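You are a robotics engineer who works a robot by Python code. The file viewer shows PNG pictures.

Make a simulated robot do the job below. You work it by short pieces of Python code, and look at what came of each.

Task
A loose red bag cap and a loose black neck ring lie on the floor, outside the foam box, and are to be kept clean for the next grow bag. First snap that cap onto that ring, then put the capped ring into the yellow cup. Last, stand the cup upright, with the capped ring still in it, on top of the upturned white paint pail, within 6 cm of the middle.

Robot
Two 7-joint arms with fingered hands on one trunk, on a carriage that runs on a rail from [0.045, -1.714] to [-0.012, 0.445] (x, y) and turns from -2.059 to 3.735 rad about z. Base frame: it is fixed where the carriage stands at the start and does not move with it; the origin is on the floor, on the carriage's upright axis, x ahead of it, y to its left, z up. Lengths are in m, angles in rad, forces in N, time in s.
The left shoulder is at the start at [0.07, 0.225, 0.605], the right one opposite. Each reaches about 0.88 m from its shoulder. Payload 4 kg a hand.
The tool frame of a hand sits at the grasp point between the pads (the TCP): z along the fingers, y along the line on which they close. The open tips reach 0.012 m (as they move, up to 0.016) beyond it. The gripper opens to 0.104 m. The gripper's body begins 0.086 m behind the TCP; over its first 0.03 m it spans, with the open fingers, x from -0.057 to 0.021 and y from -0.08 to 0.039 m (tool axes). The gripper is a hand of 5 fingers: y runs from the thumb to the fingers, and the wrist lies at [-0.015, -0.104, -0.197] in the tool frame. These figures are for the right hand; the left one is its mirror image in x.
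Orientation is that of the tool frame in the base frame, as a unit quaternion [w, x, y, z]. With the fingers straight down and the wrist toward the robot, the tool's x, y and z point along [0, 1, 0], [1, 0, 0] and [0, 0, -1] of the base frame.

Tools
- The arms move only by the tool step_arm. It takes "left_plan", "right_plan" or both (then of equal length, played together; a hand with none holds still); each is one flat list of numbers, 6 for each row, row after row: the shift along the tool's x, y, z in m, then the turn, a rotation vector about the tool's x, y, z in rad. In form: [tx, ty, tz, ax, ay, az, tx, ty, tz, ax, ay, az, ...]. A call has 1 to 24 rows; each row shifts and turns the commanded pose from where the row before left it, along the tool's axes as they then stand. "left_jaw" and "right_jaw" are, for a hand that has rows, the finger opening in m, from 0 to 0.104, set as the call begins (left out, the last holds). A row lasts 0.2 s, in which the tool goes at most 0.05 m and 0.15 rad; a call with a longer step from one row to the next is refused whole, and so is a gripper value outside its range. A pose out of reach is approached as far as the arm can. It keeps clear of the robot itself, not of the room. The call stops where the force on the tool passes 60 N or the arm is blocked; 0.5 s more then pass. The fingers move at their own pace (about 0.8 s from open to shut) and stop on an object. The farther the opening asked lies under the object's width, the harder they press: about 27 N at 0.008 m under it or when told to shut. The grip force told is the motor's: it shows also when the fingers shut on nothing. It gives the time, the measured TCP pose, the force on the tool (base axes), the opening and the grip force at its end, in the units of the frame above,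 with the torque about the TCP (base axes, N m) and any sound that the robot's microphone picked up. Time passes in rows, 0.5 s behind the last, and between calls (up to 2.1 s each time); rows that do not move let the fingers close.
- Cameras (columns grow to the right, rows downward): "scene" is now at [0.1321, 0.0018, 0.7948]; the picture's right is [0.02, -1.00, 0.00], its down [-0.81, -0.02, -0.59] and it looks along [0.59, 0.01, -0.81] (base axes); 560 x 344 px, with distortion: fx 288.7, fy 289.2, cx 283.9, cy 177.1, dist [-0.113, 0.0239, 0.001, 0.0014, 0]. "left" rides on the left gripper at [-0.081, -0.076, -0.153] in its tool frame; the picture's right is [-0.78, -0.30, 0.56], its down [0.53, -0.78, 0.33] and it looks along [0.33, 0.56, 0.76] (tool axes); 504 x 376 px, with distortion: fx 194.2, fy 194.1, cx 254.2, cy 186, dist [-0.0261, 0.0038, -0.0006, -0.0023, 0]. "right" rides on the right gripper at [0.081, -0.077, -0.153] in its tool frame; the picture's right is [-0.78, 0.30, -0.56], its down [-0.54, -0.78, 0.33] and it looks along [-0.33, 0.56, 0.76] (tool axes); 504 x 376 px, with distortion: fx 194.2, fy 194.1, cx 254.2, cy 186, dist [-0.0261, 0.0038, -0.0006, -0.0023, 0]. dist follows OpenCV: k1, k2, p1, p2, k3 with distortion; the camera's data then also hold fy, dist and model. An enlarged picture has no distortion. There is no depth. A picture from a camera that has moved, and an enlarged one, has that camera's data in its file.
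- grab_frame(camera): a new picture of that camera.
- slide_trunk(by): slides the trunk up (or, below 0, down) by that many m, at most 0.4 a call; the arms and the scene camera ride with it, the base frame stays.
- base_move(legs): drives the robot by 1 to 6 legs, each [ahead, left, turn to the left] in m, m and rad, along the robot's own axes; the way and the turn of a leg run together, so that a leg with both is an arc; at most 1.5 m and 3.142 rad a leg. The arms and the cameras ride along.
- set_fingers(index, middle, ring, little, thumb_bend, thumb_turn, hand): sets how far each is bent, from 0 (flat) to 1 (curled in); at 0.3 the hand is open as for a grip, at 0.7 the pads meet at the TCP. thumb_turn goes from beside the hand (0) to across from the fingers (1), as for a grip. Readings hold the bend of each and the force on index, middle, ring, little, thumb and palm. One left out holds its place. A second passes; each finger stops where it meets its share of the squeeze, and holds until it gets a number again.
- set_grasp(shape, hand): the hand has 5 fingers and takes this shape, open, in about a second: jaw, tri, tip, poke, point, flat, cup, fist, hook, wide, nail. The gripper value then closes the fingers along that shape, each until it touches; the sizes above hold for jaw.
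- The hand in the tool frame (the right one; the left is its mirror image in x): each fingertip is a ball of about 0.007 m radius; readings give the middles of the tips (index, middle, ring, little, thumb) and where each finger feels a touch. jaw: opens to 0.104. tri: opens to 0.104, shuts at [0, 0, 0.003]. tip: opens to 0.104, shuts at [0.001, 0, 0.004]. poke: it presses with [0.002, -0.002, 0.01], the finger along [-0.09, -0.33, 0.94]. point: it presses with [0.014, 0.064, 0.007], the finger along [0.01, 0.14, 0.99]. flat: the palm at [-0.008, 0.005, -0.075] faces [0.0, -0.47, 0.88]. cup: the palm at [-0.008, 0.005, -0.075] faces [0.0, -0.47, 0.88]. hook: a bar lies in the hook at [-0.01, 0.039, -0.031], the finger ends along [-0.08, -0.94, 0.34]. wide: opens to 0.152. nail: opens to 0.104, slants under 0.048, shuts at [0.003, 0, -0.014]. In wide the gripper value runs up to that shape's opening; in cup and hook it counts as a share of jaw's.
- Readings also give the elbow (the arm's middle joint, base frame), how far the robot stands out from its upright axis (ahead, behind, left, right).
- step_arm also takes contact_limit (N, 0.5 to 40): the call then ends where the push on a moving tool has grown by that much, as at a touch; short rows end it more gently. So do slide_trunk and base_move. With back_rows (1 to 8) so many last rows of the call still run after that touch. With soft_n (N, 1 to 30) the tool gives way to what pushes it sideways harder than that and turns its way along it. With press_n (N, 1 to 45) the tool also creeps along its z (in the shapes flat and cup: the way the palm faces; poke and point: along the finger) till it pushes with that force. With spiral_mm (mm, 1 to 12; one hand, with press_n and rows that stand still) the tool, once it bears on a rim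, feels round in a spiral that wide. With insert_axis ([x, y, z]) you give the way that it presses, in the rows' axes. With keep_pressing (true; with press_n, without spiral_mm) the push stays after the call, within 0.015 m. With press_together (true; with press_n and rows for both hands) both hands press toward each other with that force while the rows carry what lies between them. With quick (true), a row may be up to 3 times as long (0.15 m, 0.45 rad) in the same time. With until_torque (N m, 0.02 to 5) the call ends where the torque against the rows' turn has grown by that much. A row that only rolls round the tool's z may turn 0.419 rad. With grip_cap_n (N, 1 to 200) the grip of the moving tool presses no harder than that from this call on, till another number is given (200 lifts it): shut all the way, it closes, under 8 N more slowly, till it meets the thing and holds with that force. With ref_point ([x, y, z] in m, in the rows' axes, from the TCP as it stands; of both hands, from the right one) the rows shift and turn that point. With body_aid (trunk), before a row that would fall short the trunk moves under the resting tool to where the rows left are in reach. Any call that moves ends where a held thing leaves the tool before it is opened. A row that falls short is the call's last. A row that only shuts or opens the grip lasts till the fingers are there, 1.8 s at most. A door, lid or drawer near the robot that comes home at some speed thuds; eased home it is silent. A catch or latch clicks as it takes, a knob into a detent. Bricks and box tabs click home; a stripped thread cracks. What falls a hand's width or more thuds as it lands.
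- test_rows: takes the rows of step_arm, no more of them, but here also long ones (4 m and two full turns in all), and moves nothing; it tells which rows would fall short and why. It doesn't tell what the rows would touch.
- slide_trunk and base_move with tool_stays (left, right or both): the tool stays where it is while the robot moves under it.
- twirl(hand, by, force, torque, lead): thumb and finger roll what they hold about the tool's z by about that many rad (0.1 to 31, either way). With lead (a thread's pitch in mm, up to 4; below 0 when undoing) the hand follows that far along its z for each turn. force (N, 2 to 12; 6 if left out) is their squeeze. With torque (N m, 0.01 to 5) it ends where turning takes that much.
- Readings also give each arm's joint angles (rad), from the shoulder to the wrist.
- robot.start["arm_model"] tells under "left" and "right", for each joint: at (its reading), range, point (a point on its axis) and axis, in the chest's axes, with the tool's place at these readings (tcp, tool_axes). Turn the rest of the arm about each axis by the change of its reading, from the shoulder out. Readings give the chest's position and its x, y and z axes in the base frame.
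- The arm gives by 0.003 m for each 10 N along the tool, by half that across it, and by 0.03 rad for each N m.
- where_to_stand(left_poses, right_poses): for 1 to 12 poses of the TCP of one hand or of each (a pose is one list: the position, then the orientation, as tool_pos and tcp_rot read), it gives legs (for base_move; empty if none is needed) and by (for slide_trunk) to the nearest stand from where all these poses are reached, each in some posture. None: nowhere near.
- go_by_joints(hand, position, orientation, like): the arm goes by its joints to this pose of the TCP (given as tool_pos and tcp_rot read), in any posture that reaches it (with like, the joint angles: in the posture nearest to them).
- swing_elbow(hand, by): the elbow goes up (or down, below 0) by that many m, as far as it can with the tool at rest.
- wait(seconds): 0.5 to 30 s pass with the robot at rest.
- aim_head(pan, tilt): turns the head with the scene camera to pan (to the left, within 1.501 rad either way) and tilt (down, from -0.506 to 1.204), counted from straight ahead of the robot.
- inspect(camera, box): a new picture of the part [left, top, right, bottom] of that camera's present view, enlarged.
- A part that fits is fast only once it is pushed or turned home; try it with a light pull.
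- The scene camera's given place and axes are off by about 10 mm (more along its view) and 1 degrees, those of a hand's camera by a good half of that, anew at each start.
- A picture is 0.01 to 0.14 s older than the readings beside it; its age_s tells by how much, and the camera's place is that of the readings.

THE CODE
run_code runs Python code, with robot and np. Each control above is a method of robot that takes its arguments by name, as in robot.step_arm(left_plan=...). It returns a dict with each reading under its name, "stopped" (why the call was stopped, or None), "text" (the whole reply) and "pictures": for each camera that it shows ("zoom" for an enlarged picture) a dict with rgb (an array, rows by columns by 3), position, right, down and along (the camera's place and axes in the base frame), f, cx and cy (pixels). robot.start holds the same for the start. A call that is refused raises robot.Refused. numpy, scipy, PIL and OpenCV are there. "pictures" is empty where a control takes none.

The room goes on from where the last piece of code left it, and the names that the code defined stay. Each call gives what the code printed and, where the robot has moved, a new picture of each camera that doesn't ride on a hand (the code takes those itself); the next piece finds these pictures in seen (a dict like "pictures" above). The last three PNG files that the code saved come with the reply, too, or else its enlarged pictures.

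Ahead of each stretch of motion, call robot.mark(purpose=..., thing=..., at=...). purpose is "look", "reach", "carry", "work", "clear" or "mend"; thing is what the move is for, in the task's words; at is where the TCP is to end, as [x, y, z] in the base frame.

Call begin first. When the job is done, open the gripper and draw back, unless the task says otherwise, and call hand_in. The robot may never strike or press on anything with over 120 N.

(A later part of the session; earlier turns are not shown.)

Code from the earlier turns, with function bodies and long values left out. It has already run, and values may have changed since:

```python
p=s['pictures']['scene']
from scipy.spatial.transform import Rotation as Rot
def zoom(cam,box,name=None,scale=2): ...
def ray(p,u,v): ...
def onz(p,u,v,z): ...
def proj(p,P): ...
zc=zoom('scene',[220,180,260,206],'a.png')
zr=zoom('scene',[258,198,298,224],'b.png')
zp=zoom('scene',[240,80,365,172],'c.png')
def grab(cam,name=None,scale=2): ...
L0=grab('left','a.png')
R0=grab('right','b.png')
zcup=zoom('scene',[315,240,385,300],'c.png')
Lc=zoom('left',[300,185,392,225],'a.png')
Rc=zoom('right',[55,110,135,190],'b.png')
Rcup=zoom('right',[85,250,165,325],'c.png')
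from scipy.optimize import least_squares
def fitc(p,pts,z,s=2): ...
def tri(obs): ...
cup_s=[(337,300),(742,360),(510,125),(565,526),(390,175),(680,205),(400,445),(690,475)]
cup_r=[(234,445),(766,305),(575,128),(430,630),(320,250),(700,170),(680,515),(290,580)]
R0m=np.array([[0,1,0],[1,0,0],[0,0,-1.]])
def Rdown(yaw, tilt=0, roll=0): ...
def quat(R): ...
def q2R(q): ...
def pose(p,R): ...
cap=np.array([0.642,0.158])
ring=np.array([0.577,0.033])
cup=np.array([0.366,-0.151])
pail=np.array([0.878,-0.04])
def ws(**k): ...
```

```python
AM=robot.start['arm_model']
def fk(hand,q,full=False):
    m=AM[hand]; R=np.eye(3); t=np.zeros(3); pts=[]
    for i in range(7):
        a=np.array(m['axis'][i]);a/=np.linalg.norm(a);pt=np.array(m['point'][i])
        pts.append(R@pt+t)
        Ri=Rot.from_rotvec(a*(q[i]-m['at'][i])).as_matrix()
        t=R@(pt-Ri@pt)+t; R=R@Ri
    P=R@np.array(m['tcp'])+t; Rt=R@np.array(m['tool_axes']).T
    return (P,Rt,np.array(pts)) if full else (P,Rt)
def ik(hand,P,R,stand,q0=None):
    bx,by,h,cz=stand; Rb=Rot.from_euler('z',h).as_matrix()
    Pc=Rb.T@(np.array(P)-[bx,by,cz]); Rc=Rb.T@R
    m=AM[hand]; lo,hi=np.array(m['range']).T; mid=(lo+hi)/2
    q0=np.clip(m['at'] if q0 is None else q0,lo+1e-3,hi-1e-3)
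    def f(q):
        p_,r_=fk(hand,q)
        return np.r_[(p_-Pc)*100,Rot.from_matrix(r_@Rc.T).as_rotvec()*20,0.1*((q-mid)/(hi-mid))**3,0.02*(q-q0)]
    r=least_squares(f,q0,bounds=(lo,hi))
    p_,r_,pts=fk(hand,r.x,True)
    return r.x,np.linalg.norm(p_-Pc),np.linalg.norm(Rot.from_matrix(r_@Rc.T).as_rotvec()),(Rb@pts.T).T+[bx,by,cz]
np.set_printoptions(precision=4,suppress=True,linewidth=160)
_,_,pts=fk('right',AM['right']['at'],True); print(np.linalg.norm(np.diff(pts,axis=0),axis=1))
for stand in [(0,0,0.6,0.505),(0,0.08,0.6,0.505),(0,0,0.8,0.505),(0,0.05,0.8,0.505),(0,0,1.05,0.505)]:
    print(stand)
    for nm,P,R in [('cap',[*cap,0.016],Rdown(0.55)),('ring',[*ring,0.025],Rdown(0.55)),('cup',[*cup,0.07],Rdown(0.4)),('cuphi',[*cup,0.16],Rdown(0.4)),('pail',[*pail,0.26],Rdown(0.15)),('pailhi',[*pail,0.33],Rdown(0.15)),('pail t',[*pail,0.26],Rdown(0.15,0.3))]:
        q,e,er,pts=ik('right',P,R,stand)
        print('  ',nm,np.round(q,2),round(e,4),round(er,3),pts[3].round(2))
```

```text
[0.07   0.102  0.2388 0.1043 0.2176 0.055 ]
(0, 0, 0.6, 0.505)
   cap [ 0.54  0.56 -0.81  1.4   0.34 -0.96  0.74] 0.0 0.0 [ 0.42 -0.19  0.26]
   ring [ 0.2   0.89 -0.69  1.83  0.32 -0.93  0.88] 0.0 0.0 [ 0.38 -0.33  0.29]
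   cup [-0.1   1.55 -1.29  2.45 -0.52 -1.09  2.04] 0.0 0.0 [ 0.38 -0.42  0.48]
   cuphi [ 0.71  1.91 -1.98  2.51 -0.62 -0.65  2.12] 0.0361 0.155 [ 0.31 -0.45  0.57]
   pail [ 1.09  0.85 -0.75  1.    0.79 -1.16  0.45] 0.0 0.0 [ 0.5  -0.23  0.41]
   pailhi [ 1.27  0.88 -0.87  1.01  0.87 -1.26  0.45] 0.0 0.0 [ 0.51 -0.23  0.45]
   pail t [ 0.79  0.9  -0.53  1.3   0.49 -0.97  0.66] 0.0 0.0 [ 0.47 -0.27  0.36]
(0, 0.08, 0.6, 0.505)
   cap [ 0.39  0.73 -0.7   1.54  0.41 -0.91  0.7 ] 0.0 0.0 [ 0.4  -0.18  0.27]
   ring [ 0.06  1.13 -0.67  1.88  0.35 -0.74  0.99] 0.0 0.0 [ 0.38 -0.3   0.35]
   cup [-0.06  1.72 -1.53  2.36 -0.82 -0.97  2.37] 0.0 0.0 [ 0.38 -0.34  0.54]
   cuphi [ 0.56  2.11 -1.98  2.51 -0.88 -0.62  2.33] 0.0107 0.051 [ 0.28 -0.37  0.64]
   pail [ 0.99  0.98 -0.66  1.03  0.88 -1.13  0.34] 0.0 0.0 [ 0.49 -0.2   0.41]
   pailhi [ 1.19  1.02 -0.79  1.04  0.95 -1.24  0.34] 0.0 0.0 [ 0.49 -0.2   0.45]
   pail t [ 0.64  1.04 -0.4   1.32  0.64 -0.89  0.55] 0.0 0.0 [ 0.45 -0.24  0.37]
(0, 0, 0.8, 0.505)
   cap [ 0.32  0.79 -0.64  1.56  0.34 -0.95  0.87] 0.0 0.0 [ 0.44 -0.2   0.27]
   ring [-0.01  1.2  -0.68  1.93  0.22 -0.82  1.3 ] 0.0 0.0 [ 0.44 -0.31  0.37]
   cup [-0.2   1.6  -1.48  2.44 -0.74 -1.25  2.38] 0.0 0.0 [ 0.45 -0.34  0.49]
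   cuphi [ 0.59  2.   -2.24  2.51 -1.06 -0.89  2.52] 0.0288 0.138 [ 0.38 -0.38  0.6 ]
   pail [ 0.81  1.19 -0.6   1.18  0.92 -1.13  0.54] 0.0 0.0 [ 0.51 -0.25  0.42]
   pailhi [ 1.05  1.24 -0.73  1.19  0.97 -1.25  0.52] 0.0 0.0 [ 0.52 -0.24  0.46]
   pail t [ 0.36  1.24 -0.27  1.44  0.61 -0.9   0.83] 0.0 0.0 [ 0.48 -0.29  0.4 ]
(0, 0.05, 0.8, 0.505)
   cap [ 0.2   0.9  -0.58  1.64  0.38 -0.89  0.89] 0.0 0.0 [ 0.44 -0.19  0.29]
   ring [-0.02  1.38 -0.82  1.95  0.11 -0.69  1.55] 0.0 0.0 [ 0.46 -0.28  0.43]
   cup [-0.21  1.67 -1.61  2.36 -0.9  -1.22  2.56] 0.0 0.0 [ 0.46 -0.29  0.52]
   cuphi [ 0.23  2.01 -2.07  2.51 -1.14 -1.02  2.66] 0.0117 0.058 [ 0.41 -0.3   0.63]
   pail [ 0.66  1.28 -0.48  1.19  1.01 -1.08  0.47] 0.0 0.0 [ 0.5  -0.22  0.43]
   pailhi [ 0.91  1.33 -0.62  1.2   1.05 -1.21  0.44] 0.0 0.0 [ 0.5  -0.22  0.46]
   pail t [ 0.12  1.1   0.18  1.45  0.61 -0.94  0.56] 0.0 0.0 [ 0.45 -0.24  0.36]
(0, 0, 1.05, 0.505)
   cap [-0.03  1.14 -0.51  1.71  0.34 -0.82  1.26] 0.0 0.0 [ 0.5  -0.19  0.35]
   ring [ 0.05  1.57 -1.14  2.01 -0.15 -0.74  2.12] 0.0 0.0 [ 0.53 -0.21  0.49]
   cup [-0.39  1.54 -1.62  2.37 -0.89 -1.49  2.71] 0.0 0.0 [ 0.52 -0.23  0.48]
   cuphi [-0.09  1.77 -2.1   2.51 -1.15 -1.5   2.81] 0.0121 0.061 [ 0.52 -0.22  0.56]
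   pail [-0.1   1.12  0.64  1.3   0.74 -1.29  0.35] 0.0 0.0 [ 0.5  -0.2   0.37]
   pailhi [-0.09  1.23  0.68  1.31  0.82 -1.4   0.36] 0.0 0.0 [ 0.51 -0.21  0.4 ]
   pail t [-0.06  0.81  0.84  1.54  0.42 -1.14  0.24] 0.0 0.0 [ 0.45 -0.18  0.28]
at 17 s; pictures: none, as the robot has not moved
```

```python
for stand in [(0,0,0.6,0.605),(0,0,0.75,0.605),(0,0.08,0.65,0.605),(0,0,0.75,0.56)]:
    print(stand)
    for nm,P,R in [('cap',[*cap,0.016],Rdown(0.6)),('ring',[*ring,0.025],Rdown(0.6)),('cup',[*cup,0.07],Rdown(0.6)),('cuphi',[*cup,0.16],Rdown(0.6)),('cuphi',[*cup,0.16],Rdown(0.2)),('mid',[0.6,-0.11,0.3],Rdown(0.4)),('pail',[*pail,0.26],Rdown(0.3)),('pailhi',[*pail,0.33],Rdown(0.3))]:
        q,e,er,pts=ik('right',P,R,stand)
        print('  ',nm,np.round(q,2),round(e,4),round(er,3),pts[3].round(2), round(np.linalg.norm(pts[5]-pts[1]),3))
print(onz(L0,215/2,735/2,0),onz(L0,250/2,290/2,0),onz(p,85,11,0))
print('bottle',onz(p,141,178,0.2),onz(p,152,210,0.0))
```

```text
(0, 0, 0.6, 0.605)
   cap [ 0.52  0.43 -0.84  1.04  0.31 -0.65  0.66] 0.0 0.0 [ 0.4  -0.16  0.34] 0.593
   ring [ 0.15  0.73 -0.7   1.52  0.23 -0.68  0.78] 0.0 0.0 [ 0.35 -0.29  0.35] 0.507
   cup [-0.21  1.33 -1.19  2.11 -0.68 -0.84  1.97] 0.0 0.0 [ 0.36 -0.42  0.51] 0.361
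   cuphi [-0.09  1.58 -1.31  2.39 -0.62 -0.92  1.98] 0.0 0.0 [ 0.38 -0.42  0.59] 0.279
   cuphi [-0.17  1.45 -1.2   2.44 -0.44 -1.26  2.1 ] 0.0 0.0 [ 0.37 -0.42  0.54] 0.264
   mid [-0.33  0.97  0.33  2.17  0.74 -1.28  0.54] 0.0 0.0 [ 0.31 -0.41  0.42] 0.343
   pail [ 0.91  0.74 -0.56  0.84  0.78 -0.96  0.17] 0.0 0.0 [ 0.49 -0.21  0.46] 0.619
   pailhi [ 1.01  0.82 -0.65  0.94  0.84 -1.09  0.23] 0.0 0.0 [ 0.5  -0.22  0.49] 0.606
(0, 0, 0.75, 0.605)
   cap [ 0.36  0.58 -0.7   1.19  0.27 -0.68  0.74] 0.0 0.0 [ 0.41 -0.17  0.34] 0.569
   ring [-0.02  0.88 -0.62  1.6   0.15 -0.64  1.01] 0.0 0.0 [ 0.39 -0.29  0.38] 0.489
   cup [-0.27  1.37 -1.3   2.1  -0.82 -0.98  2.23] 0.0 0.0 [ 0.42 -0.37  0.52] 0.364
   cuphi [-0.16  1.62 -1.46  2.38 -0.81 -1.06  2.25] 0.0 0.0 [ 0.44 -0.36  0.6 ] 0.282
   cuphi [-0.22  1.51 -1.35  2.44 -0.56 -1.34  2.36] 0.0 0.0 [ 0.43 -0.37  0.56] 0.265
   mid [-0.45  0.66  0.7   2.23  0.72 -1.42  0.29] 0.0 0.0 [ 0.28 -0.35  0.36] 0.327
   pail [ 0.68  0.98 -0.44  1.01  0.86 -0.96  0.25] 0.0 0.0 [ 0.49 -0.23  0.46] 0.598
   pailhi [ 0.8   1.07 -0.53  1.1   0.94 -1.07  0.3 ] 0.0 0.0 [ 0.5  -0.24  0.5 ] 0.584
(0, 0.08, 0.65, 0.605)
   cap [ 0.31  0.64 -0.69  1.25  0.36 -0.63  0.62] 0.0 0.0 [ 0.39 -0.15  0.34] 0.559
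   ring [-0.04  0.96 -0.65  1.59  0.22 -0.52  0.93] 0.0 0.0 [ 0.36 -0.27  0.4 ] 0.491
   cup [-0.25  1.47 -1.38  2.01 -1.01 -0.87  2.41] 0.0 0.0 [ 0.39 -0.33  0.55] 0.388
   cuphi [-0.12  1.73 -1.55  2.28 -1.03 -0.91  2.43] 0.0 0.0 [ 0.4  -0.32  0.64] 0.313
   cuphi [-0.13  1.65 -1.52  2.36 -0.72 -1.16  2.49] 0.0 0.0 [ 0.4  -0.33  0.61] 0.289
   mid [-0.44  0.66  0.77  2.14  0.83 -1.4   0.09] 0.0 0.0 [ 0.25 -0.29  0.36] 0.352
   pail [ 0.73  0.93 -0.41  0.92  0.92 -0.95  0.05] 0.0 0.0 [ 0.48 -0.18  0.46] 0.61
   pailhi [ 0.84  1.03 -0.5   1.01  0.98 -1.06  0.12] 0.0 0.0 [ 0.48 -0.19  0.49] 0.597
(0, 0, 0.75, 0.56)
   cap [ 0.36  0.65 -0.68  1.35  0.31 -0.8   0.75] 0.0 0.0 [ 0.42 -0.18  0.3 ] 0.539
   ring [-0.01  0.99 -0.64  1.75  0.2  -0.73  1.06] 0.0 0.0 [ 0.4  -0.31  0.36] 0.455
   cup [-0.22  1.5  -1.38  2.25 -0.81 -1.03  2.24] 0.0 0.0 [ 0.43 -0.37  0.52] 0.322
   cuphi [-0.08  1.76 -1.55  2.51 -0.83 -1.05  2.27] 0.0 0.0 [ 0.44 -0.36  0.6 ] 0.243
   cuphi [ 0.39  1.63 -1.99  2.51 -0.65 -1.3   2.41] 0.0143 0.044 [ 0.43 -0.37  0.56] 0.243
   mid [-0.47  0.78  0.77  2.27  0.82 -1.49  0.38] 0.0 0.0 [ 0.31 -0.36  0.35] 0.315
   pail [ 0.75  1.04 -0.49  1.07  0.91 -1.03  0.29] 0.0 0.0 [ 0.5  -0.24  0.44] 0.588
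   pailhi [ 0.91  1.12 -0.61  1.12  0.98 -1.14  0.31] 0.0 0.0 [ 0.51 -0.24  0.48] 0.58
[0.4567 1.4196 0.    ] [2.1518 1.481  0.    ] [2.1107 1.4324 0.    ]
bottle [0.5546 0.3859 0.2   ] [0.5712 0.4371 0.    ]
at 17 s; pictures: none, as the robot has not moved
```

```python
S0=p
def show(r,h='right'):
    print('stopped',r['stopped'])
    for k in ('tool_pos','tcp_rot','contact_force','ft_torque','gripper_width','grasp_force','bend','finger forces','fingertips','joint angles','elbow'):
        if h+'_'+k in r: print(' ',k,r[h+'_'+k])
    for k in r:
        if k not in('text','pictures','stopped') and not k.startswith(('left_','right_')): print(' ',k,r[k])
        elif k.startswith(h+'_') and k[len(h)+1:] not in ('tool_pos','tcp_rot','contact_force','ft_torque','gripper_width','grasp_force','bend','finger forces','fingertips','joint angles','elbow','shape'): print(' ',k,r[k])
robot.mark(purpose='reach',thing='red bag cap',at=[0.48,0.15,0.44])
r=robot.base_move(legs=[[0,0,0.7]]); show(r)
r=robot.set_grasp(shape='tri',hand='right'); show(r)
R1=grab('right','a.png')
```

```text
stopped None
  tool_pos [0.4775, 0.1548, 0.4398]
  tcp_rot [0.0, 0.418, 0.909, 0.0]
  contact_force [-0.6, -0.8, -0.3]
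  ft_torque [-0.01, -0.01, -0.02]
  gripper_width 0.1037
  grasp_force 0.1
  bend [0.3, 0.3, 0.3, 0.3, 0.3, 0.97]
  finger forces [0.1, 0.1, 0.1, 0.0, 0.0, 0.0]
  fingertips [[0.0059, 0.0576, 0.0031], [-0.0104, 0.059, 0.0041], [-0.0279, 0.0594, 0.0001], [-0.0427, 0.057, -0.0183], [-0.0003, -0.0586, 0.0018]]
  joint angles [0.759, 0.66, -0.482, 2.353, 0.714, -2.009, 0.867]
  elbow [0.4845, -0.1459, 0.4155]
  clock 19.0
  trunk travel left (down, up) [-0.1, 0.84]
  robot x, y, heading [0.0002, -0.0024, 0.713]
  stands out [0.575, 1.32, 0.595, 1.58]
  chest position [-0.0009, -0.0004, 0.6052]
  chest axes [[0.7585, 0.6516, 0.0], [-0.6516, 0.7585, 0.0001], [0.0, -0.0001, 1.0]]
  head pan, tilt [0.023, 0.941]
stopped None
  tool_pos [0.4774, 0.1548, 0.4397]
  tcp_rot [0.0, 0.418, 0.909, 0.0]
  contact_force [-0.2, 0.6, 0.3]
  ft_torque [-0.03, 0.02, 0.02]
  gripper_width 0.1021
  grasp_force 0.0
  bend [0.31, 0.3, 0.92, 0.92, 0.3, 0.97]
  finger forces [0.0, 0.0, 0.0, 0.0, 0.1, 0.1]
  fingertips [[0.0076, 0.0572, 0.003], [-0.0086, 0.059, 0.0044], [-0.0243, -0.008, -0.0502], [-0.0372, -0.0088, -0.0556], [-0.0003, -0.0586, 0.0018]]
  joint angles [0.759, 0.661, -0.48, 2.353, 0.714, -2.009, 0.869]
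  elbow [0.4845, -0.1459, 0.4155]
  clock 20.0
  trunk travel left (down, up) [-0.1, 0.84]
  robot x, y, heading [0.0002, -0.0024, 0.713]
  stands out [0.576, 1.32, 0.595, 1.58]
  chest position [-0.0009, -0.0004, 0.6052]
  chest axes [[0.7584, 0.6518, 0.0], [-0.6518, 0.7584, 0.0], [0.0, 0.0, 1.0]]
  head pan, tilt [0.023, 0.941]
at 20 s; pictures: scene, a.png
```

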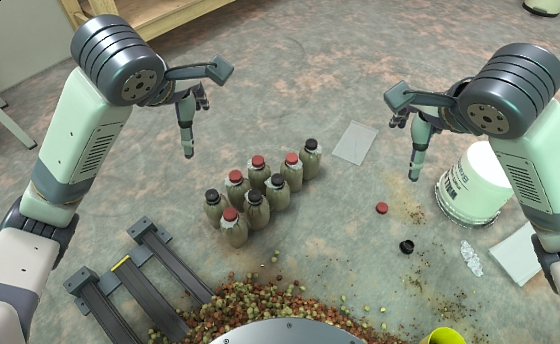

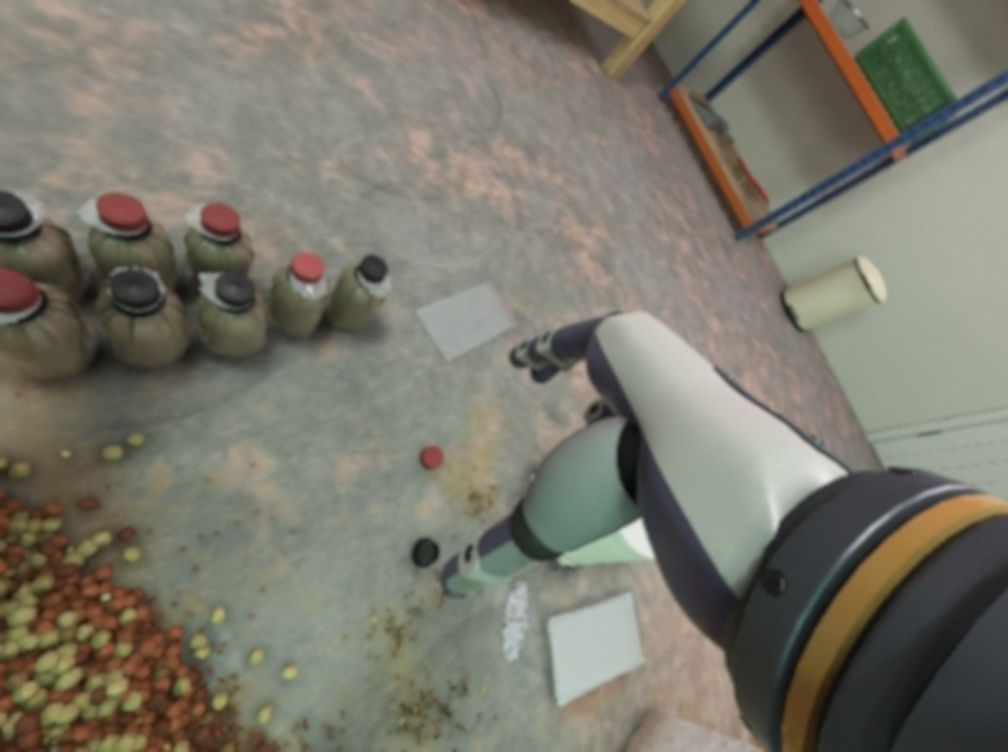

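```python
R1c=zoom('right',[185,212,265,292],'a.png')
S1c=zoom('scene',[360,195,440,260],'b.png')
def cur(r,h='right'): return np.array(r[h+'_tool_pos']),q2R(r[h+'_tcp_rot'])
def rows_from(P,R,poses):
    out=[]
    for P2,R2 in poses:
        out+=list(R.T@(np.array(P2)-P))+list(Rot.from_matrix(R.T@R2).as_rotvec()); P,R=np.array(P2),R2
    return [float(v) for v in out]
from scipy.spatial.transform import Slerp
from math import comb
def curve(P,R,ctrl,R2,vmax=0.04,wmax=0.12,n=None,ease=True):
    C=np.array([P]+[np.array(c,float) for c in ctrl]); k=len(C)-1
    ts=np.linspace(0,1,400)
    B=sum(comb(k,i)*((1-ts)**(k-i)*ts**i)[:,None]*C[i] for i in range(k+1))
    sl=np.r_[0,np.cumsum(np.linalg.norm(np.diff(B,axis=0),axis=1))]+ts*1e-9; Ln=sl[-1]
    ang=np.linalg.norm(Rot.from_matrix(R.T@R2).as_rotvec())
    if n is None: n=int(np.ceil(max(Ln/vmax,ang/wmax,1)*(1.3 if ease else 1)))
    u=np.arange(1,n+1)/n
    if ease: u=0.4*u+0.6*(3*u*u-2*u**3)
    sp=Slerp([0,1],Rot.from_matrix([R,R2]))
    return [(np.array([np.interp(a*Ln,sl,B[:,j]) for j in range(3)]),sp(min(a,1)).as_matrix()) for a in u]
P,R=cur(r)
RG=Rdown(0.6)
ps=curve(P,R,[[0.62,0.157,0.26],[0.641,0.157,0.09]],RG)
rows=rows_from(P,R,ps); print(len(ps))
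print(robot.test_rows(right_plan=rows)['text'])
robot.mark(purpose='reach',thing='red bag cap',at=[0.641,0.157,0.09])
r=robot.step_arm(right_plan=rows,right_jaw=0.062); show(r)
R2=grab('right','c.png')
```

```text
13
every row is in reach
right fingertips at the last pose, as now bent (base frame): [[0.684, 0.197, 0.087], [0.695, 0.183, 0.086], [0.65, 0.133, 0.145], [0.654, 0.123, 0.151], [0.592, 0.124, 0.088]]
stopped None
  tool_pos [0.6419, 0.1571, 0.0876]
  tcp_rot [-0.001, 0.465, 0.885, 0.001]
  contact_force [1.2, 0.1, -0.8]
  ft_torque [0.01, 0.01, -0.02]
  gripper_width 0.0617
  grasp_force 0.1
  bend [0.46, 0.46, 0.95, 0.96, 0.47, 1.0]
  finger forces [0.0, 0.0, 0.0, 0.0, 0.0, 0.0]
  fingertips [[0.0088, 0.0379, 0.0043], [-0.0088, 0.0391, 0.0039], [-0.025, -0.0075, -0.0547], [-0.0358, -0.0081, -0.0616], [0.0005, -0.0386, 0.0031]]
  joint angles [0.398, 0.642, -0.684, 1.408, 0.344, -0.864, 0.709]
  elbow [0.42, -0.195, 0.3526]
  clock 27.1
  right joints allow a turn about the tool's z of [2.094, -1.745]
  trunk travel left (down, up) [-0.1, 0.84]
  robot x, y, heading [0.0002, -0.0024, 0.713]
  stands out [0.659, 1.32, 0.595, 1.58]
  chest position [-0.0008, -0.0004, 0.605]
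  chest axes [[0.7583, 0.6518, -0.0001], [-0.6518, 0.7583, 0.0001], [0.0001, 0.0, 1.0]]
  head pan, tilt [0.023, 0.941]
at 27 s; pictures: scene, a.png, b.png, c.png
```

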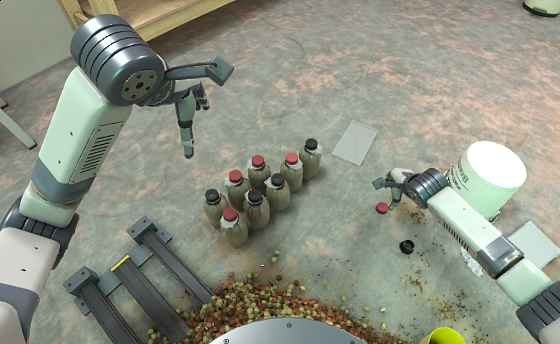

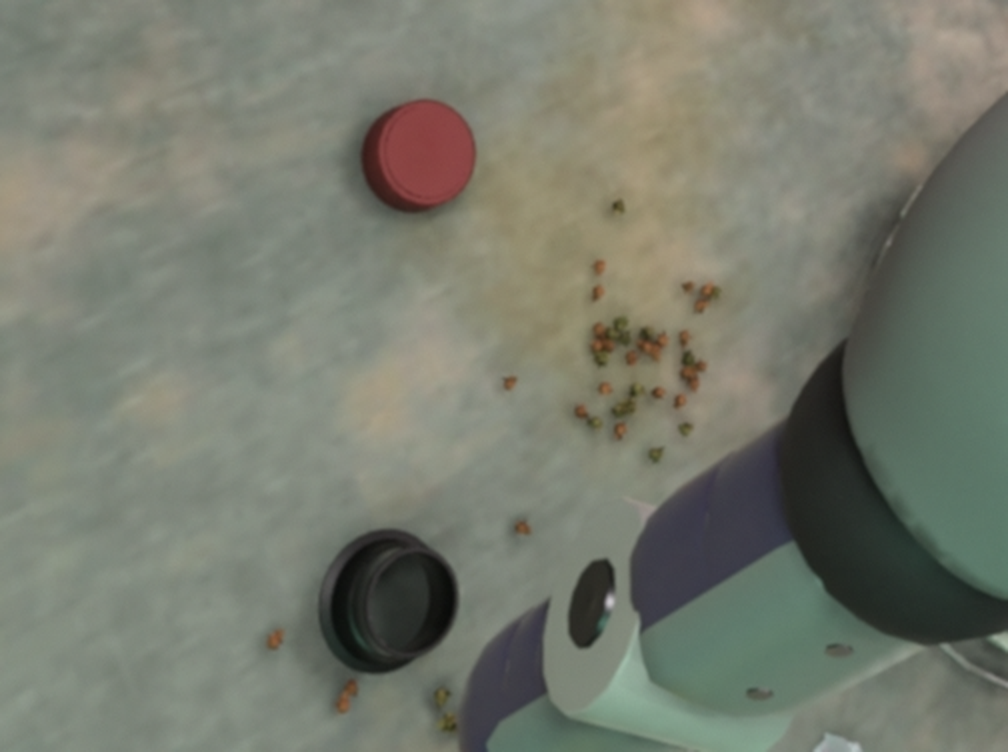

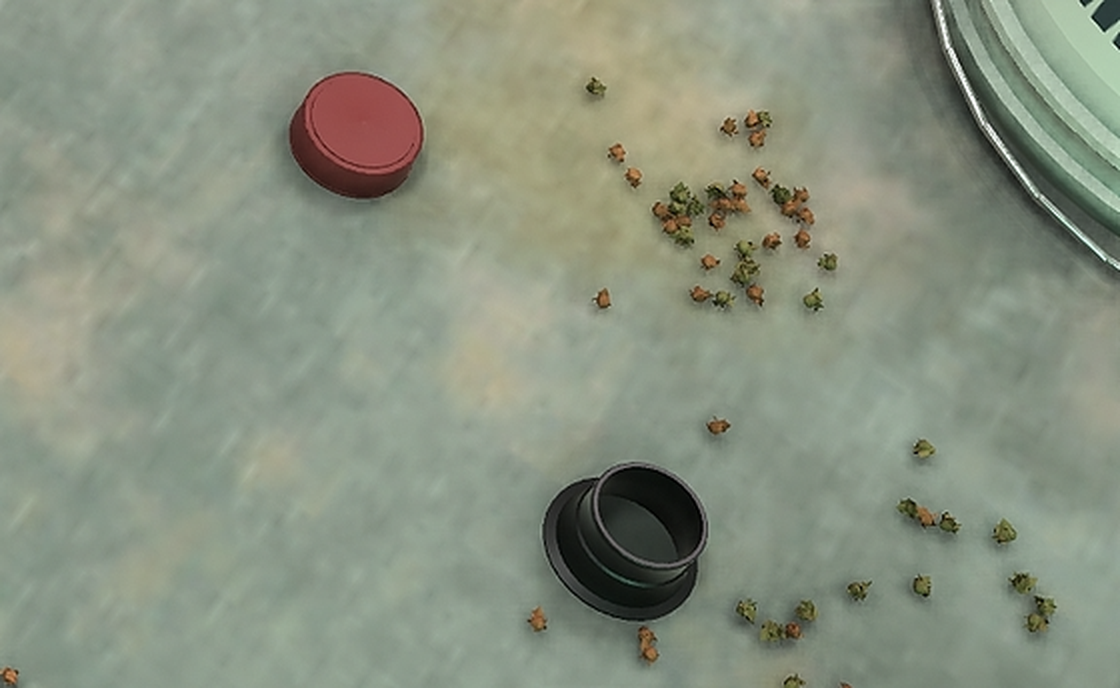

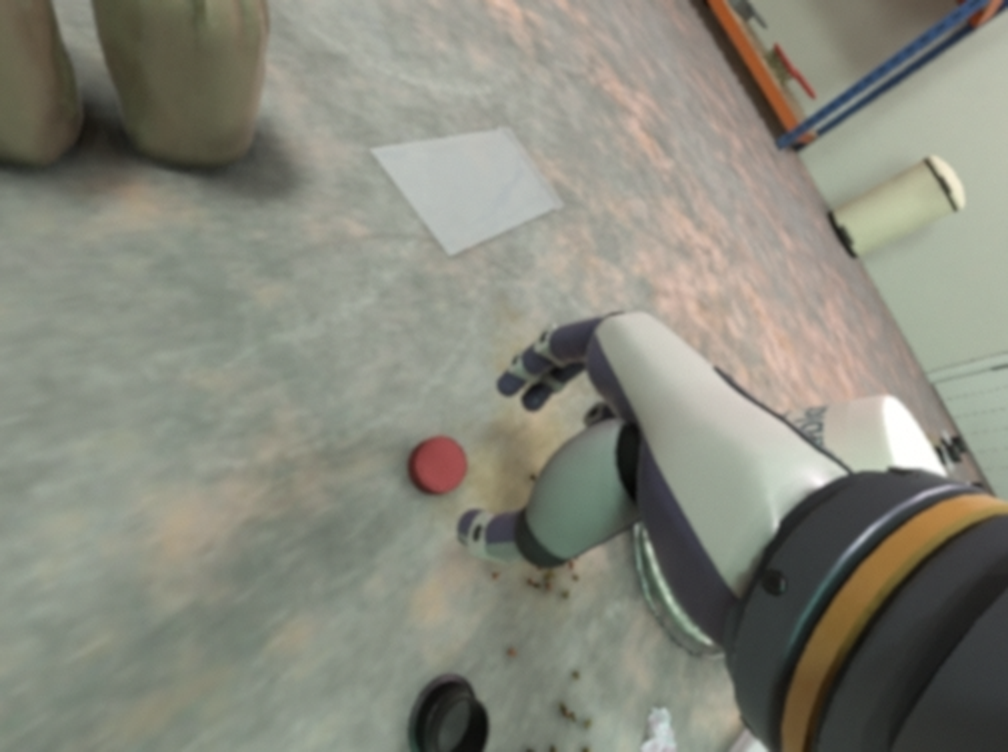

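```python
R2c=zoom('right',[190,175,290,285],'a.png')
R2r=zoom('right',[190,315,300,376],'b.png')
S2c=zoom('scene',[360,160,440,225],'c.png')
for q in (R2c,R2r): print({k:v for k,v in q.items() if k!='rgb'})
P2,Rm2=cur(r)
tips=np.array(r['right_fingertips'])@Rm2.T+P2
print(proj(R2c,tips)*2+0.5, proj(S2c,tips)*2+0.5)
```

```text
{'position': array([0.5333, 0.1795, 0.242 ]), 'right': array([ 0.6818, -0.475 ,  0.5563]), 'down': array([-0.3378, -0.879 , -0.3366]), 'along': array([ 0.6489,  0.0416, -0.7597]), 'f': 658.2, 'cx': 299.9, 'cy': 37.3, 'age_s': 0.031}
{'position': array([0.5333, 0.1795, 0.242 ]), 'right': array([ 0.6818, -0.475 ,  0.5563]), 'down': array([-0.3378, -0.879 , -0.3366]), 'along': array([ 0.6489,  0.0417, -0.7598]), 'f': 868.0, 'cx': 291.5, 'cy': -526.8, 'age_s': 0.037}
[[ 604.3587   89.4432]
 [ 691.6118  140.0528]
 [1010.0356  390.5886]
 [1123.0258  429.6778]
 [ 485.4322  591.7541]] [[394.269  263.498 ]
 [455.7341 265.8351]
 [601.4606 291.2489]
 [652.6855 282.948 ]
 [448.0254 490.6258]]
at 31 s; pictures: a.png, b.png, c.png
```

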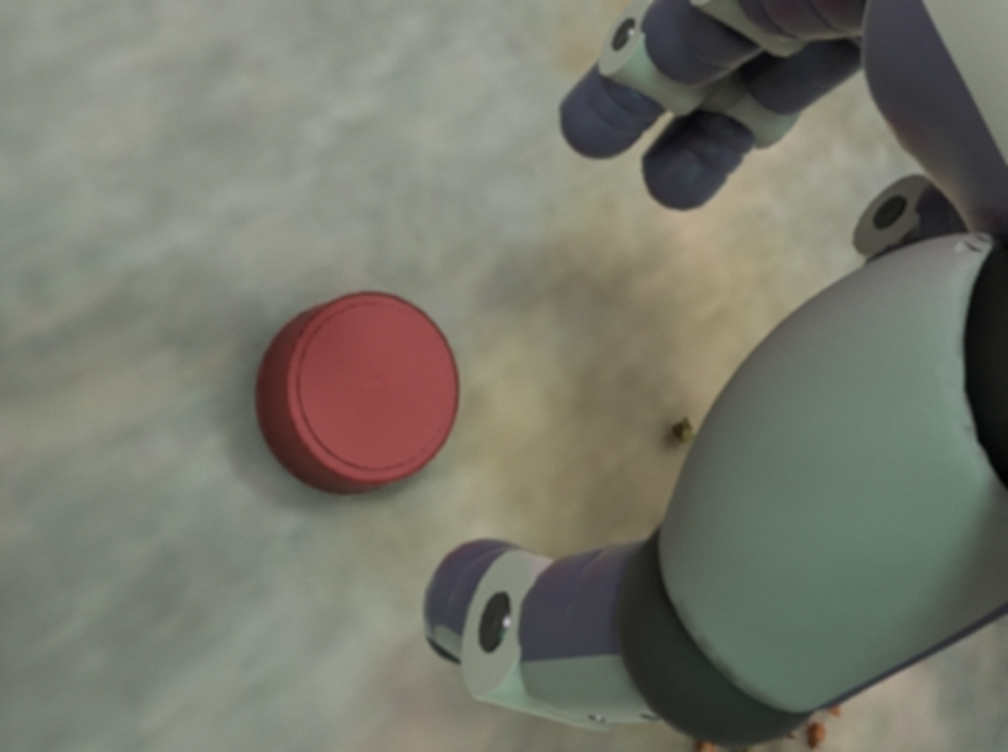

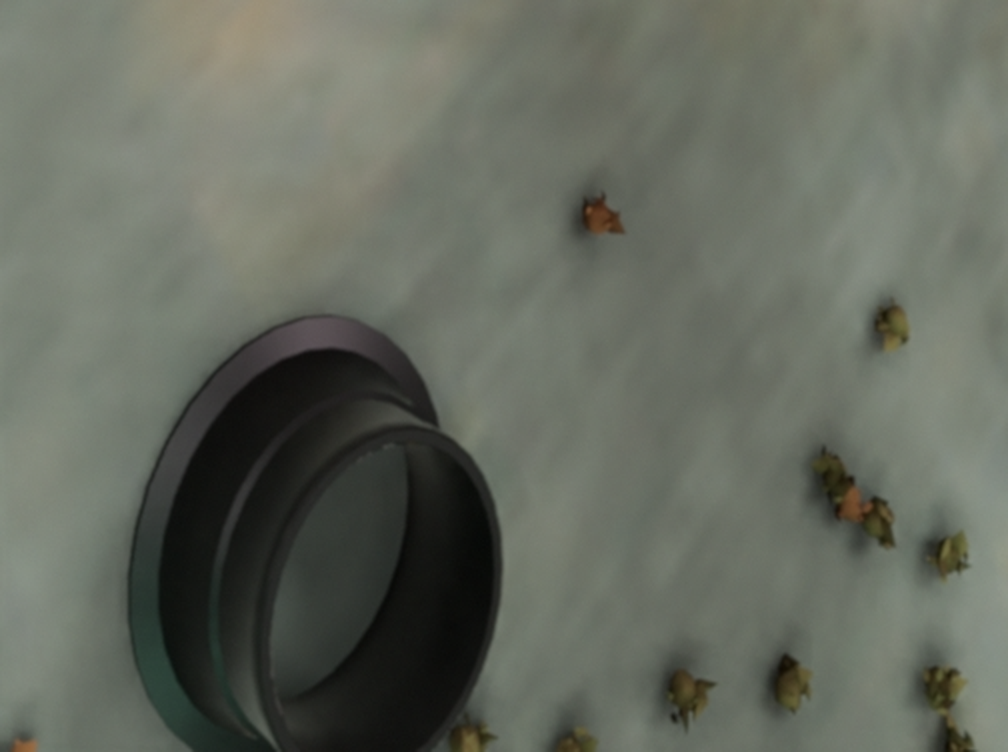

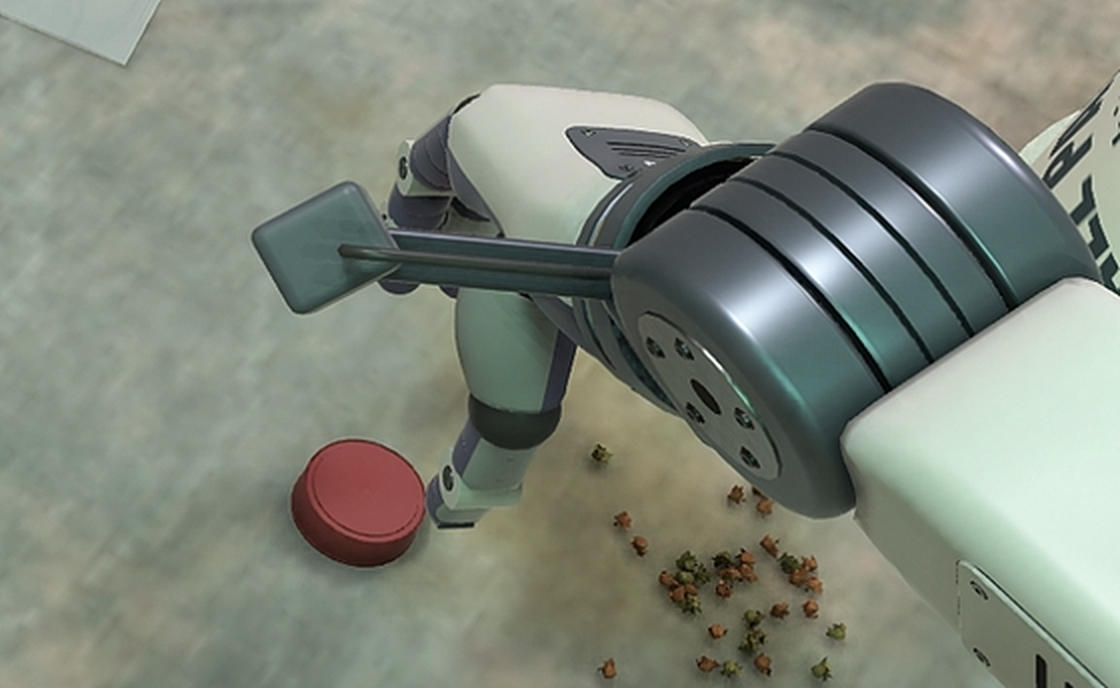

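```python
def corr(p,e):
    Rc_=np.array([p['right'],p['down'],p['along']]).T
    u,_,vt=np.linalg.svd(Rc_); Rc_=u@vt
    Rn=Rc_@Rot.from_rotvec(e[:3]).as_matrix()
    q=dict(p); q['position']=np.array(p['position'])+Rc_@e[3:6]; q['right'],q['down'],q['along']=Rn.T
    return q
def px(pt,s=2): return (np.array(pt,float)+0.5)/s-0.5
views={'zc':(zc,'s'),'zr':(zr,'s'),'Lc':(Lc,'l'),'Rc':(Rc,'r'),'R1c':(R1c,'r'),'S1c':(S1c,'s'),'R2c':(R2c,'r'),'R2r':(R2r,'r'),'S2c':(S2c,'s')}
grp={'zc':0,'zr':0,'Lc':1,'Rc':2,'R1c':3,'S1c':4,'R2c':5,'R2r':5,'S2c':4}
circ=[('zc','ct',[(399,320),(697,300),(560,187),(535,434)]),('zc','cb',[(545,500),(714,355),(460,476),(660,462)]),
('zr','rt',[(409,275),(675,270),(542,157),(541,391)]),('zr','rf',[(367,378),(724,372),(543,533)]),
('Lc','ct',[(134,382),(264,380),(200,318),(197,442)]),('Lc','rt',[(705,337),(860,335),(781,271),(785,396)]),('Lc','rf',[(690,358),(891,360),(792,444)]),
('Rc','ct',[(253,170),(432,195),(330,124),(355,237)]),('Rc','rt',[(564,588),(702,590),(632,537),(632,640)]),('Rc','rf',[(541,620),(725,618),(635,689)]),
('R1c','ct',[(377,160),(476,150),(427,99),(425,205)]),('R1c','rt',[(364,600),(459,598),(412,547),(405,657)]),('R1c','rf',[(319,605),(387,529),(375,673)]),
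('S1c','ct',[(303,112),(424,133),(352,71),(375,174)]),('S1c','rt',[(592,500),(709,528),(637,462),(665,571)]),('S1c','rf',[(543,530),(640,620)]),
('R2c','ct',[(287,385),(460,388),(372,291),(376,484)]),('R2c','cb',[(256,395),(345,493)]),
('R2r','rt',[(254,640),(503,570),(410,425)]),('R2r','rf',[(127,590),(325,314)])]
pts_obs=[('zr','A',(474,636)),('Lc','A',(853,497)),('Lc','B',(673,186)),('Lc','C',(482,229)),('Lc','D',(240,117)),
('Rc','A',(514,700)),('Rc','B',(770,497)),('Rc','C',(657,376)),('Rc','D',(686,167)),
('R1c','A',(275,639)),('R1c','B',(522,528)),('R1c','C',(509,383)),('R1c','D',(618,206)),
('S1c','A',(538,619)),('S1c','B',(718,426)),('S1c','C',(602,298)),('S1c','D',(596,87)),
('R2c','D',(682,431)),('R2r','B',(602,216)),('S2c','D',(600,453)),('S2c','C',(608,668))]
tip_obs=[('R2c',tips[0],(600,118)),('R2c',tips[1],(684,168))]
def unpack(x):
    E={'s':x[0:6],'l':x[6:12],'r':x[12:18]}
    g=dict(zip(['cx','cy','ch','crt','crb','rx','ry','rh','rrt','rrf'],x[18:28]))
    Q={k:x[28+3*i:31+3*i] for i,k in enumerate('ABCD')}
    G=x[40:].reshape(-1,6)
    return E,g,Q,G
def resid(x,wt=1.0):
    E,g,Q,G=unpack(x); out=[]
    V={k:corr(v,E[c]+G[grp[k]]) for k,(v,c) in views.items()}
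    C={'ct':(g['cx'],g['cy'],g['ch'],g['crt']),'cb':(g['cx'],g['cy'],0.0005,g['crb']),'rt':(g['rx'],g['ry'],g['rh'],g['rrt']),'rf':(g['rx'],g['ry'],0.001,g['rrf'])}
    for v,c,pp in circ:
        cx_,cy_,z_,r_=C[c]
        for pt in pp:
            X=onz(V[v],*px(pt),z_); out.append((np.hypot(X[0]-cx_,X[1]-cy_)-r_)/0.0003)
    for v,k,pt in pts_obs:
        o,d=ray(V[v],*px(pt)); out+=list(np.cross(Q[k]-o,d)/0.0005)
    for k in Q: out.append((Q[k][2]-0.002)/0.001)
    for v,X,pt in tip_obs:
        o,d=ray(V[v],*px(pt)); out+=list(wt*np.cross(X-o,d)/0.001)
    out+=list(E['s']/np.array([.012,.012,.012,.007,.007,.012]))
    for c in 'lr': out+=list(E[c]/np.array([.007,.007,.007,.004,.004,.007]))
    out+=list((G/np.array([.001,.001,.001,.0004,.0004,.0004])).ravel())
    return np.array(out)
x0=np.r_[np.zeros(18),0.641,0.157,0.0145,0.018,0.019,0.576,0.032,0.025,0.0155,0.0212,0.54,0.04,0,0.61,0.02,0,0.63,0.07,0,0.7,0.1,0,np.zeros(36)]
for wt in (0.0,1.0):
    sol=least_squares(resid,x0,args=(wt,),x_scale=0.001); E,g,Q,G=unpack(sol.x)
    cov=np.linalg.inv(sol.jac.T@sol.jac)
    print(wt,'cost',sol.cost,len(sol.fun),np.abs(sol.fun).max()); print(E); print({k:round(v,4) for k,v in g.items()}); print(np.sqrt(np.diag(cov))[18:28]); print(Q)
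    print(proj(corr(R2c,E['r']+G[5]),tips[[0,1,4]])*2+0.5)
```

```text
0.0 cost 25.099513641558985 196 2.2418774128031562
{'s': array([-0.0013,  0.003 ,  0.0075, -0.0028, -0.0031, -0.0003]), 'l': array([0.0021, 0.0091, 0.0004, 0.0068, 0.0014, 0.0079]), 'r': array([ 0.0045,  0.0046,  0.0007,  0.0008, -0.0002, -0.0103])}
{'cx': np.float64(0.6433), 'cy': np.float64(0.1584), 'ch': np.float64(0.0144), 'crt': np.float64(0.0182), 'crb': np.float64(0.0188), 'rx': np.float64(0.5776), 'ry': np.float64(0.0334), 'rh': np.float64(0.0248), 'rrt': np.float64(0.0157), 'rrf': np.float64(0.0212)}
[0.0018 0.0022 0.0005 0.0001 0.0003 0.0016 0.0021 0.0004 0.0001 0.0001]
{'A': array([0.542 , 0.0409, 0.0024]), 'B': array([0.6298, 0.0297, 0.0027]), 'C': array([0.6453, 0.0743, 0.0023]), 'D': array([0.7116, 0.1111, 0.0021])}
[[595.6375  96.7657]
 [678.9882 144.9949]
 [482.6883 571.1167]]
1.0 cost 26.610365362141643 196 2.2829997042745958
{'s': array([-0.0015,  0.001 ,  0.0044, -0.0037, -0.0047, -0.0007]), 'l': array([ 0.0002,  0.0066, -0.0019,  0.0052,  0.0015,  0.0083]), 'r': array([ 0.0061,  0.0035, -0.0024,  0.0003, -0.003 , -0.0103])}
{'cx': np.float64(0.6443), 'cy': np.float64(0.1615), 'ch': np.float64(0.0143), 'crt': np.float64(0.0182), 'crb': np.float64(0.0189), 'rx': np.float64(0.5789), 'ry': np.float64(0.0361), 'rh': np.float64(0.0249), 'rrt': np.float64(0.0157), 'rrf': np.float64(0.0212)}
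[0.0008 0.0007 0.0005 0.0001 0.0002 0.0008 0.0007 0.0004 0.0001 0.0001]
{'A': array([0.5433, 0.0435, 0.0024]), 'B': array([0.6312, 0.0326, 0.0027]), 'C': array([0.6465, 0.0773, 0.0023]), 'D': array([0.7128, 0.1144, 0.0021])}
[[600.7385 116.5787]
 [683.9023 164.6075]
 [487.047  595.2403]]
at 31 s; pictures: none, as the robot has not moved
```

```python
def camR(p):
    Rc_=np.array([p['right'],p['down'],p['along']]).T; u,_,vt=np.linalg.svd(Rc_); return u@vt
Ps,Rs=cur(robot.start); Rs=R0m.copy()
T_R=Rs.T@camR(R0); T_p=Rs.T@(R0['position']-Ps)
def tool_of(p):
    Rt=camR(p)@T_R.T; return p['position']-Rt@T_p,Rt
Pt,Rt=tool_of(R2c); print(Pt,Rot.from_matrix(RG.T@Rt).as_rotvec())
tips=np.array(r['right_fingertips'])@Rt.T+Pt
tip_obs=[('R2c',tips[0],(600,118)),('R2c',tips[1],(684,168)),('R2c',tips[4],(477,597))]
sol=least_squares(resid,x0,args=(0.7,),x_scale=0.001); E,g,Q,G=unpack(sol.x)
print(E); print({k:round(float(v),4) for k,v in g.items()})
Pc,Rcmd=ps[-1]
tgt=np.array([g['cx'],g['cy'],0.0137])
# commanded pose is kept; allow for the small standing offset seen at the hover
off=np.clip(Pt-Pc,-0.0015,0.0015); print('off',off)
tc=tgt-off*np.array([1,1,0.5])
ps=[(np.array([*(Pc[:2]+(tc[:2]-Pc[:2])*min(1,a*1.6)),Pc[2]+(tc[2]-Pc[2])*a]),RG) for a in (0.18,0.45,0.7,0.87,0.96,1.0)]
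robot.mark(purpose='reach',thing='red bag cap',at=[float(v) for v in tgt])
r=robot.step_arm(right_plan=rows_from(Pc,Rcmd,ps),right_jaw=0.056); show(r)
Pc,Rcmd=ps[-1]
R3c=zoom('right',[200,165,300,265],'a.png')
S3c=zoom('scene',[360,180,420,230],'b.png')
print(tool_of(R3c)[0])
```

```text
[0.6425 0.1567 0.0889] [-0.0033  0.0032 -0.0006]
{'s': array([-0.0014,  0.0018,  0.0054, -0.0033, -0.0055, -0.0014]), 'l': array([ 0.0016,  0.0068, -0.0014,  0.0051,  0.0007,  0.0079]), 'r': array([ 0.0056,  0.0036, -0.0011,  0.0018, -0.003 , -0.01  ])}
{'cx': 0.6456, 'cy': 0.1607, 'ch': 0.0143, 'crt': 0.0183, 'crb': 0.0189, 'rx': 0.58, 'ry': 0.0352, 'rh': 0.0249, 'rrt': 0.0157, 'rrf': 0.0212}
off [ 0.0015 -0.0003 -0.0011]
stopped None
  tool_pos [0.6447, 0.162, 0.0132]
  tcp_rot [0.0, 0.466, 0.885, 0.002]
  contact_force [0.2, 0.1, 0.6]
  ft_torque [-0.04, 0.01, -0.03]
  gripper_width 0.055
  grasp_force 0.0
  bend [0.49, 0.48, 0.95, 0.96, 0.49, 1.0]
  finger forces [0.0, 0.0, 0.0, 0.0, 0.0, 0.1]
  fingertips [[0.0086, 0.0344, 0.0041], [-0.009, 0.0348, 0.0045], [-0.025, -0.0075, -0.0547], [-0.0367, -0.0074, -0.0621], [0.0002, -0.0366, 0.0032]]
  joint angles [0.408, 0.517, -0.707, 1.122, 0.281, -0.661, 0.681]
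  elbow [0.4042, -0.1562, 0.3378]
  clock 32.4
  right joints allow a turn about the tool's z of [1.571, -0.349]
  trunk travel left (down, up) [-0.1, 0.84]
  robot x, y, heading [0.0002, -0.0024, 0.713]
  stands out [0.662, 1.32, 0.595, 1.58]
  chest position [-0.0008, -0.0004, 0.605]
  chest axes [[0.7584, 0.6518, 0.0], [-0.6518, 0.7584, 0.0], [0.0, 0.0, 1.0]]
  head pan, tilt [0.023, 0.941]
[0.6462 0.1619 0.0137]
at 33 s; pictures: scene, a.png, b.png
```

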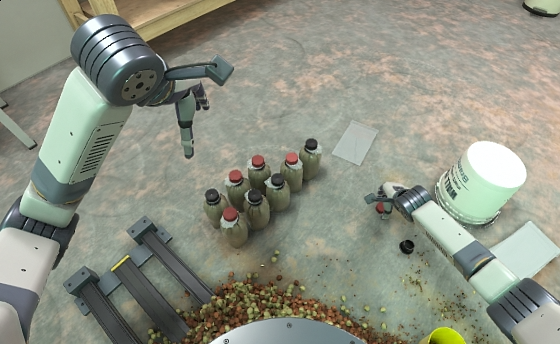

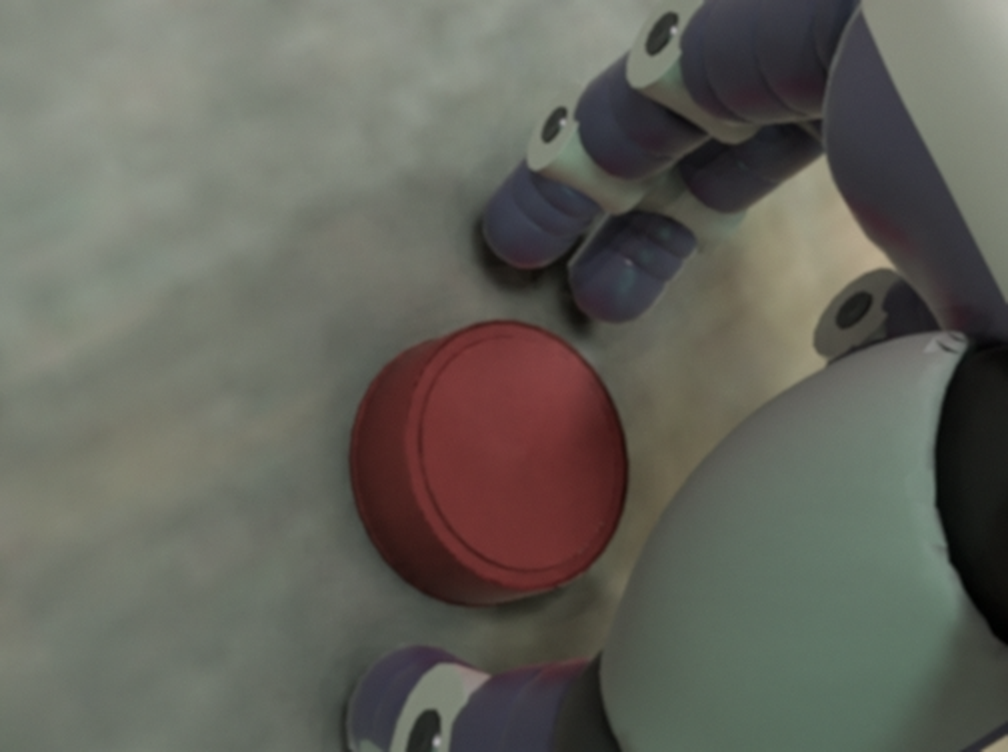

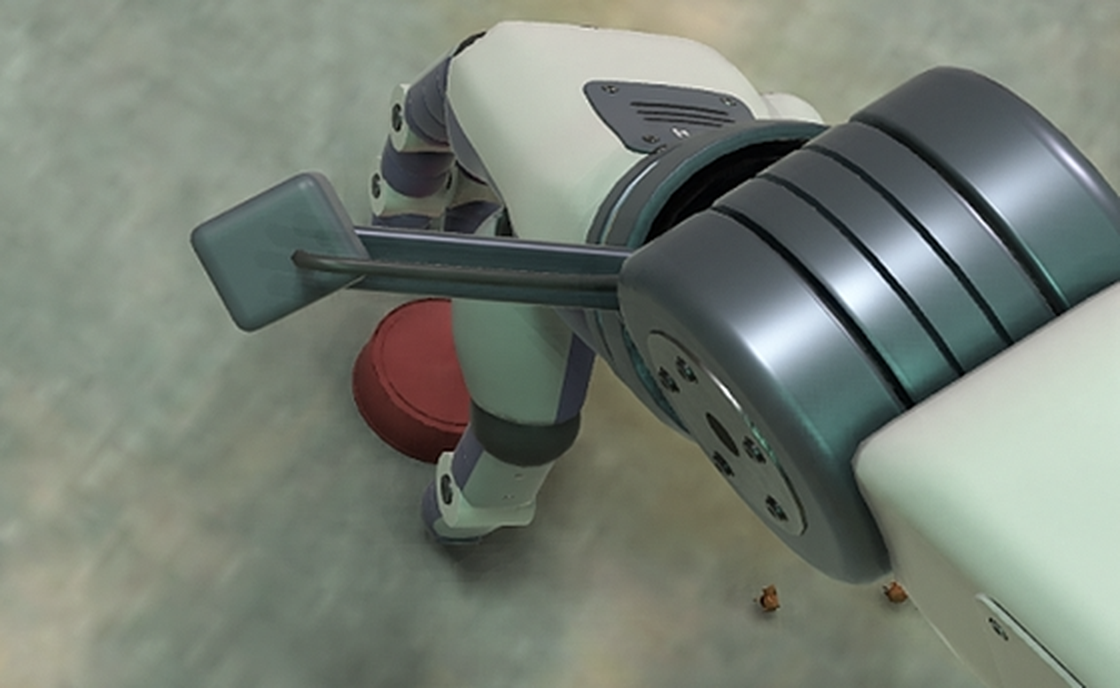

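```python
V=corr(R3c,E['r'])
c3=fitc(V,[(405,450),(629,462),(505,320),(530,590)],g['ch']); print(c3, fitc(V,[(349,460),(480,606),(400,355),(390,565)],0.0005))
Pt,Rt=tool_of(R3c)
print('cap in tool',Rt.T@(np.array([*c3[0][:2],g['ch']])-Pt))
print(proj(V,np.array(r['right_fingertips'])@Rt.T+Pt)*2+0.5)
```

```text
(array([0.6461, 0.1609, 0.0181]), np.float64(0.0)) (array([0.6461, 0.161 , 0.0188]), np.float64(0.0001))
cap in tool [-0.0007 -0.0006 -0.0006]
[[ 526.4354  217.7386]
 [ 615.0394  276.7931]
 [ 949.8345  520.096 ]
 [1076.3783  558.3251]
 [ 411.0255  713.1034]]
at 33 s; pictures: none, as the robot has not moved
```

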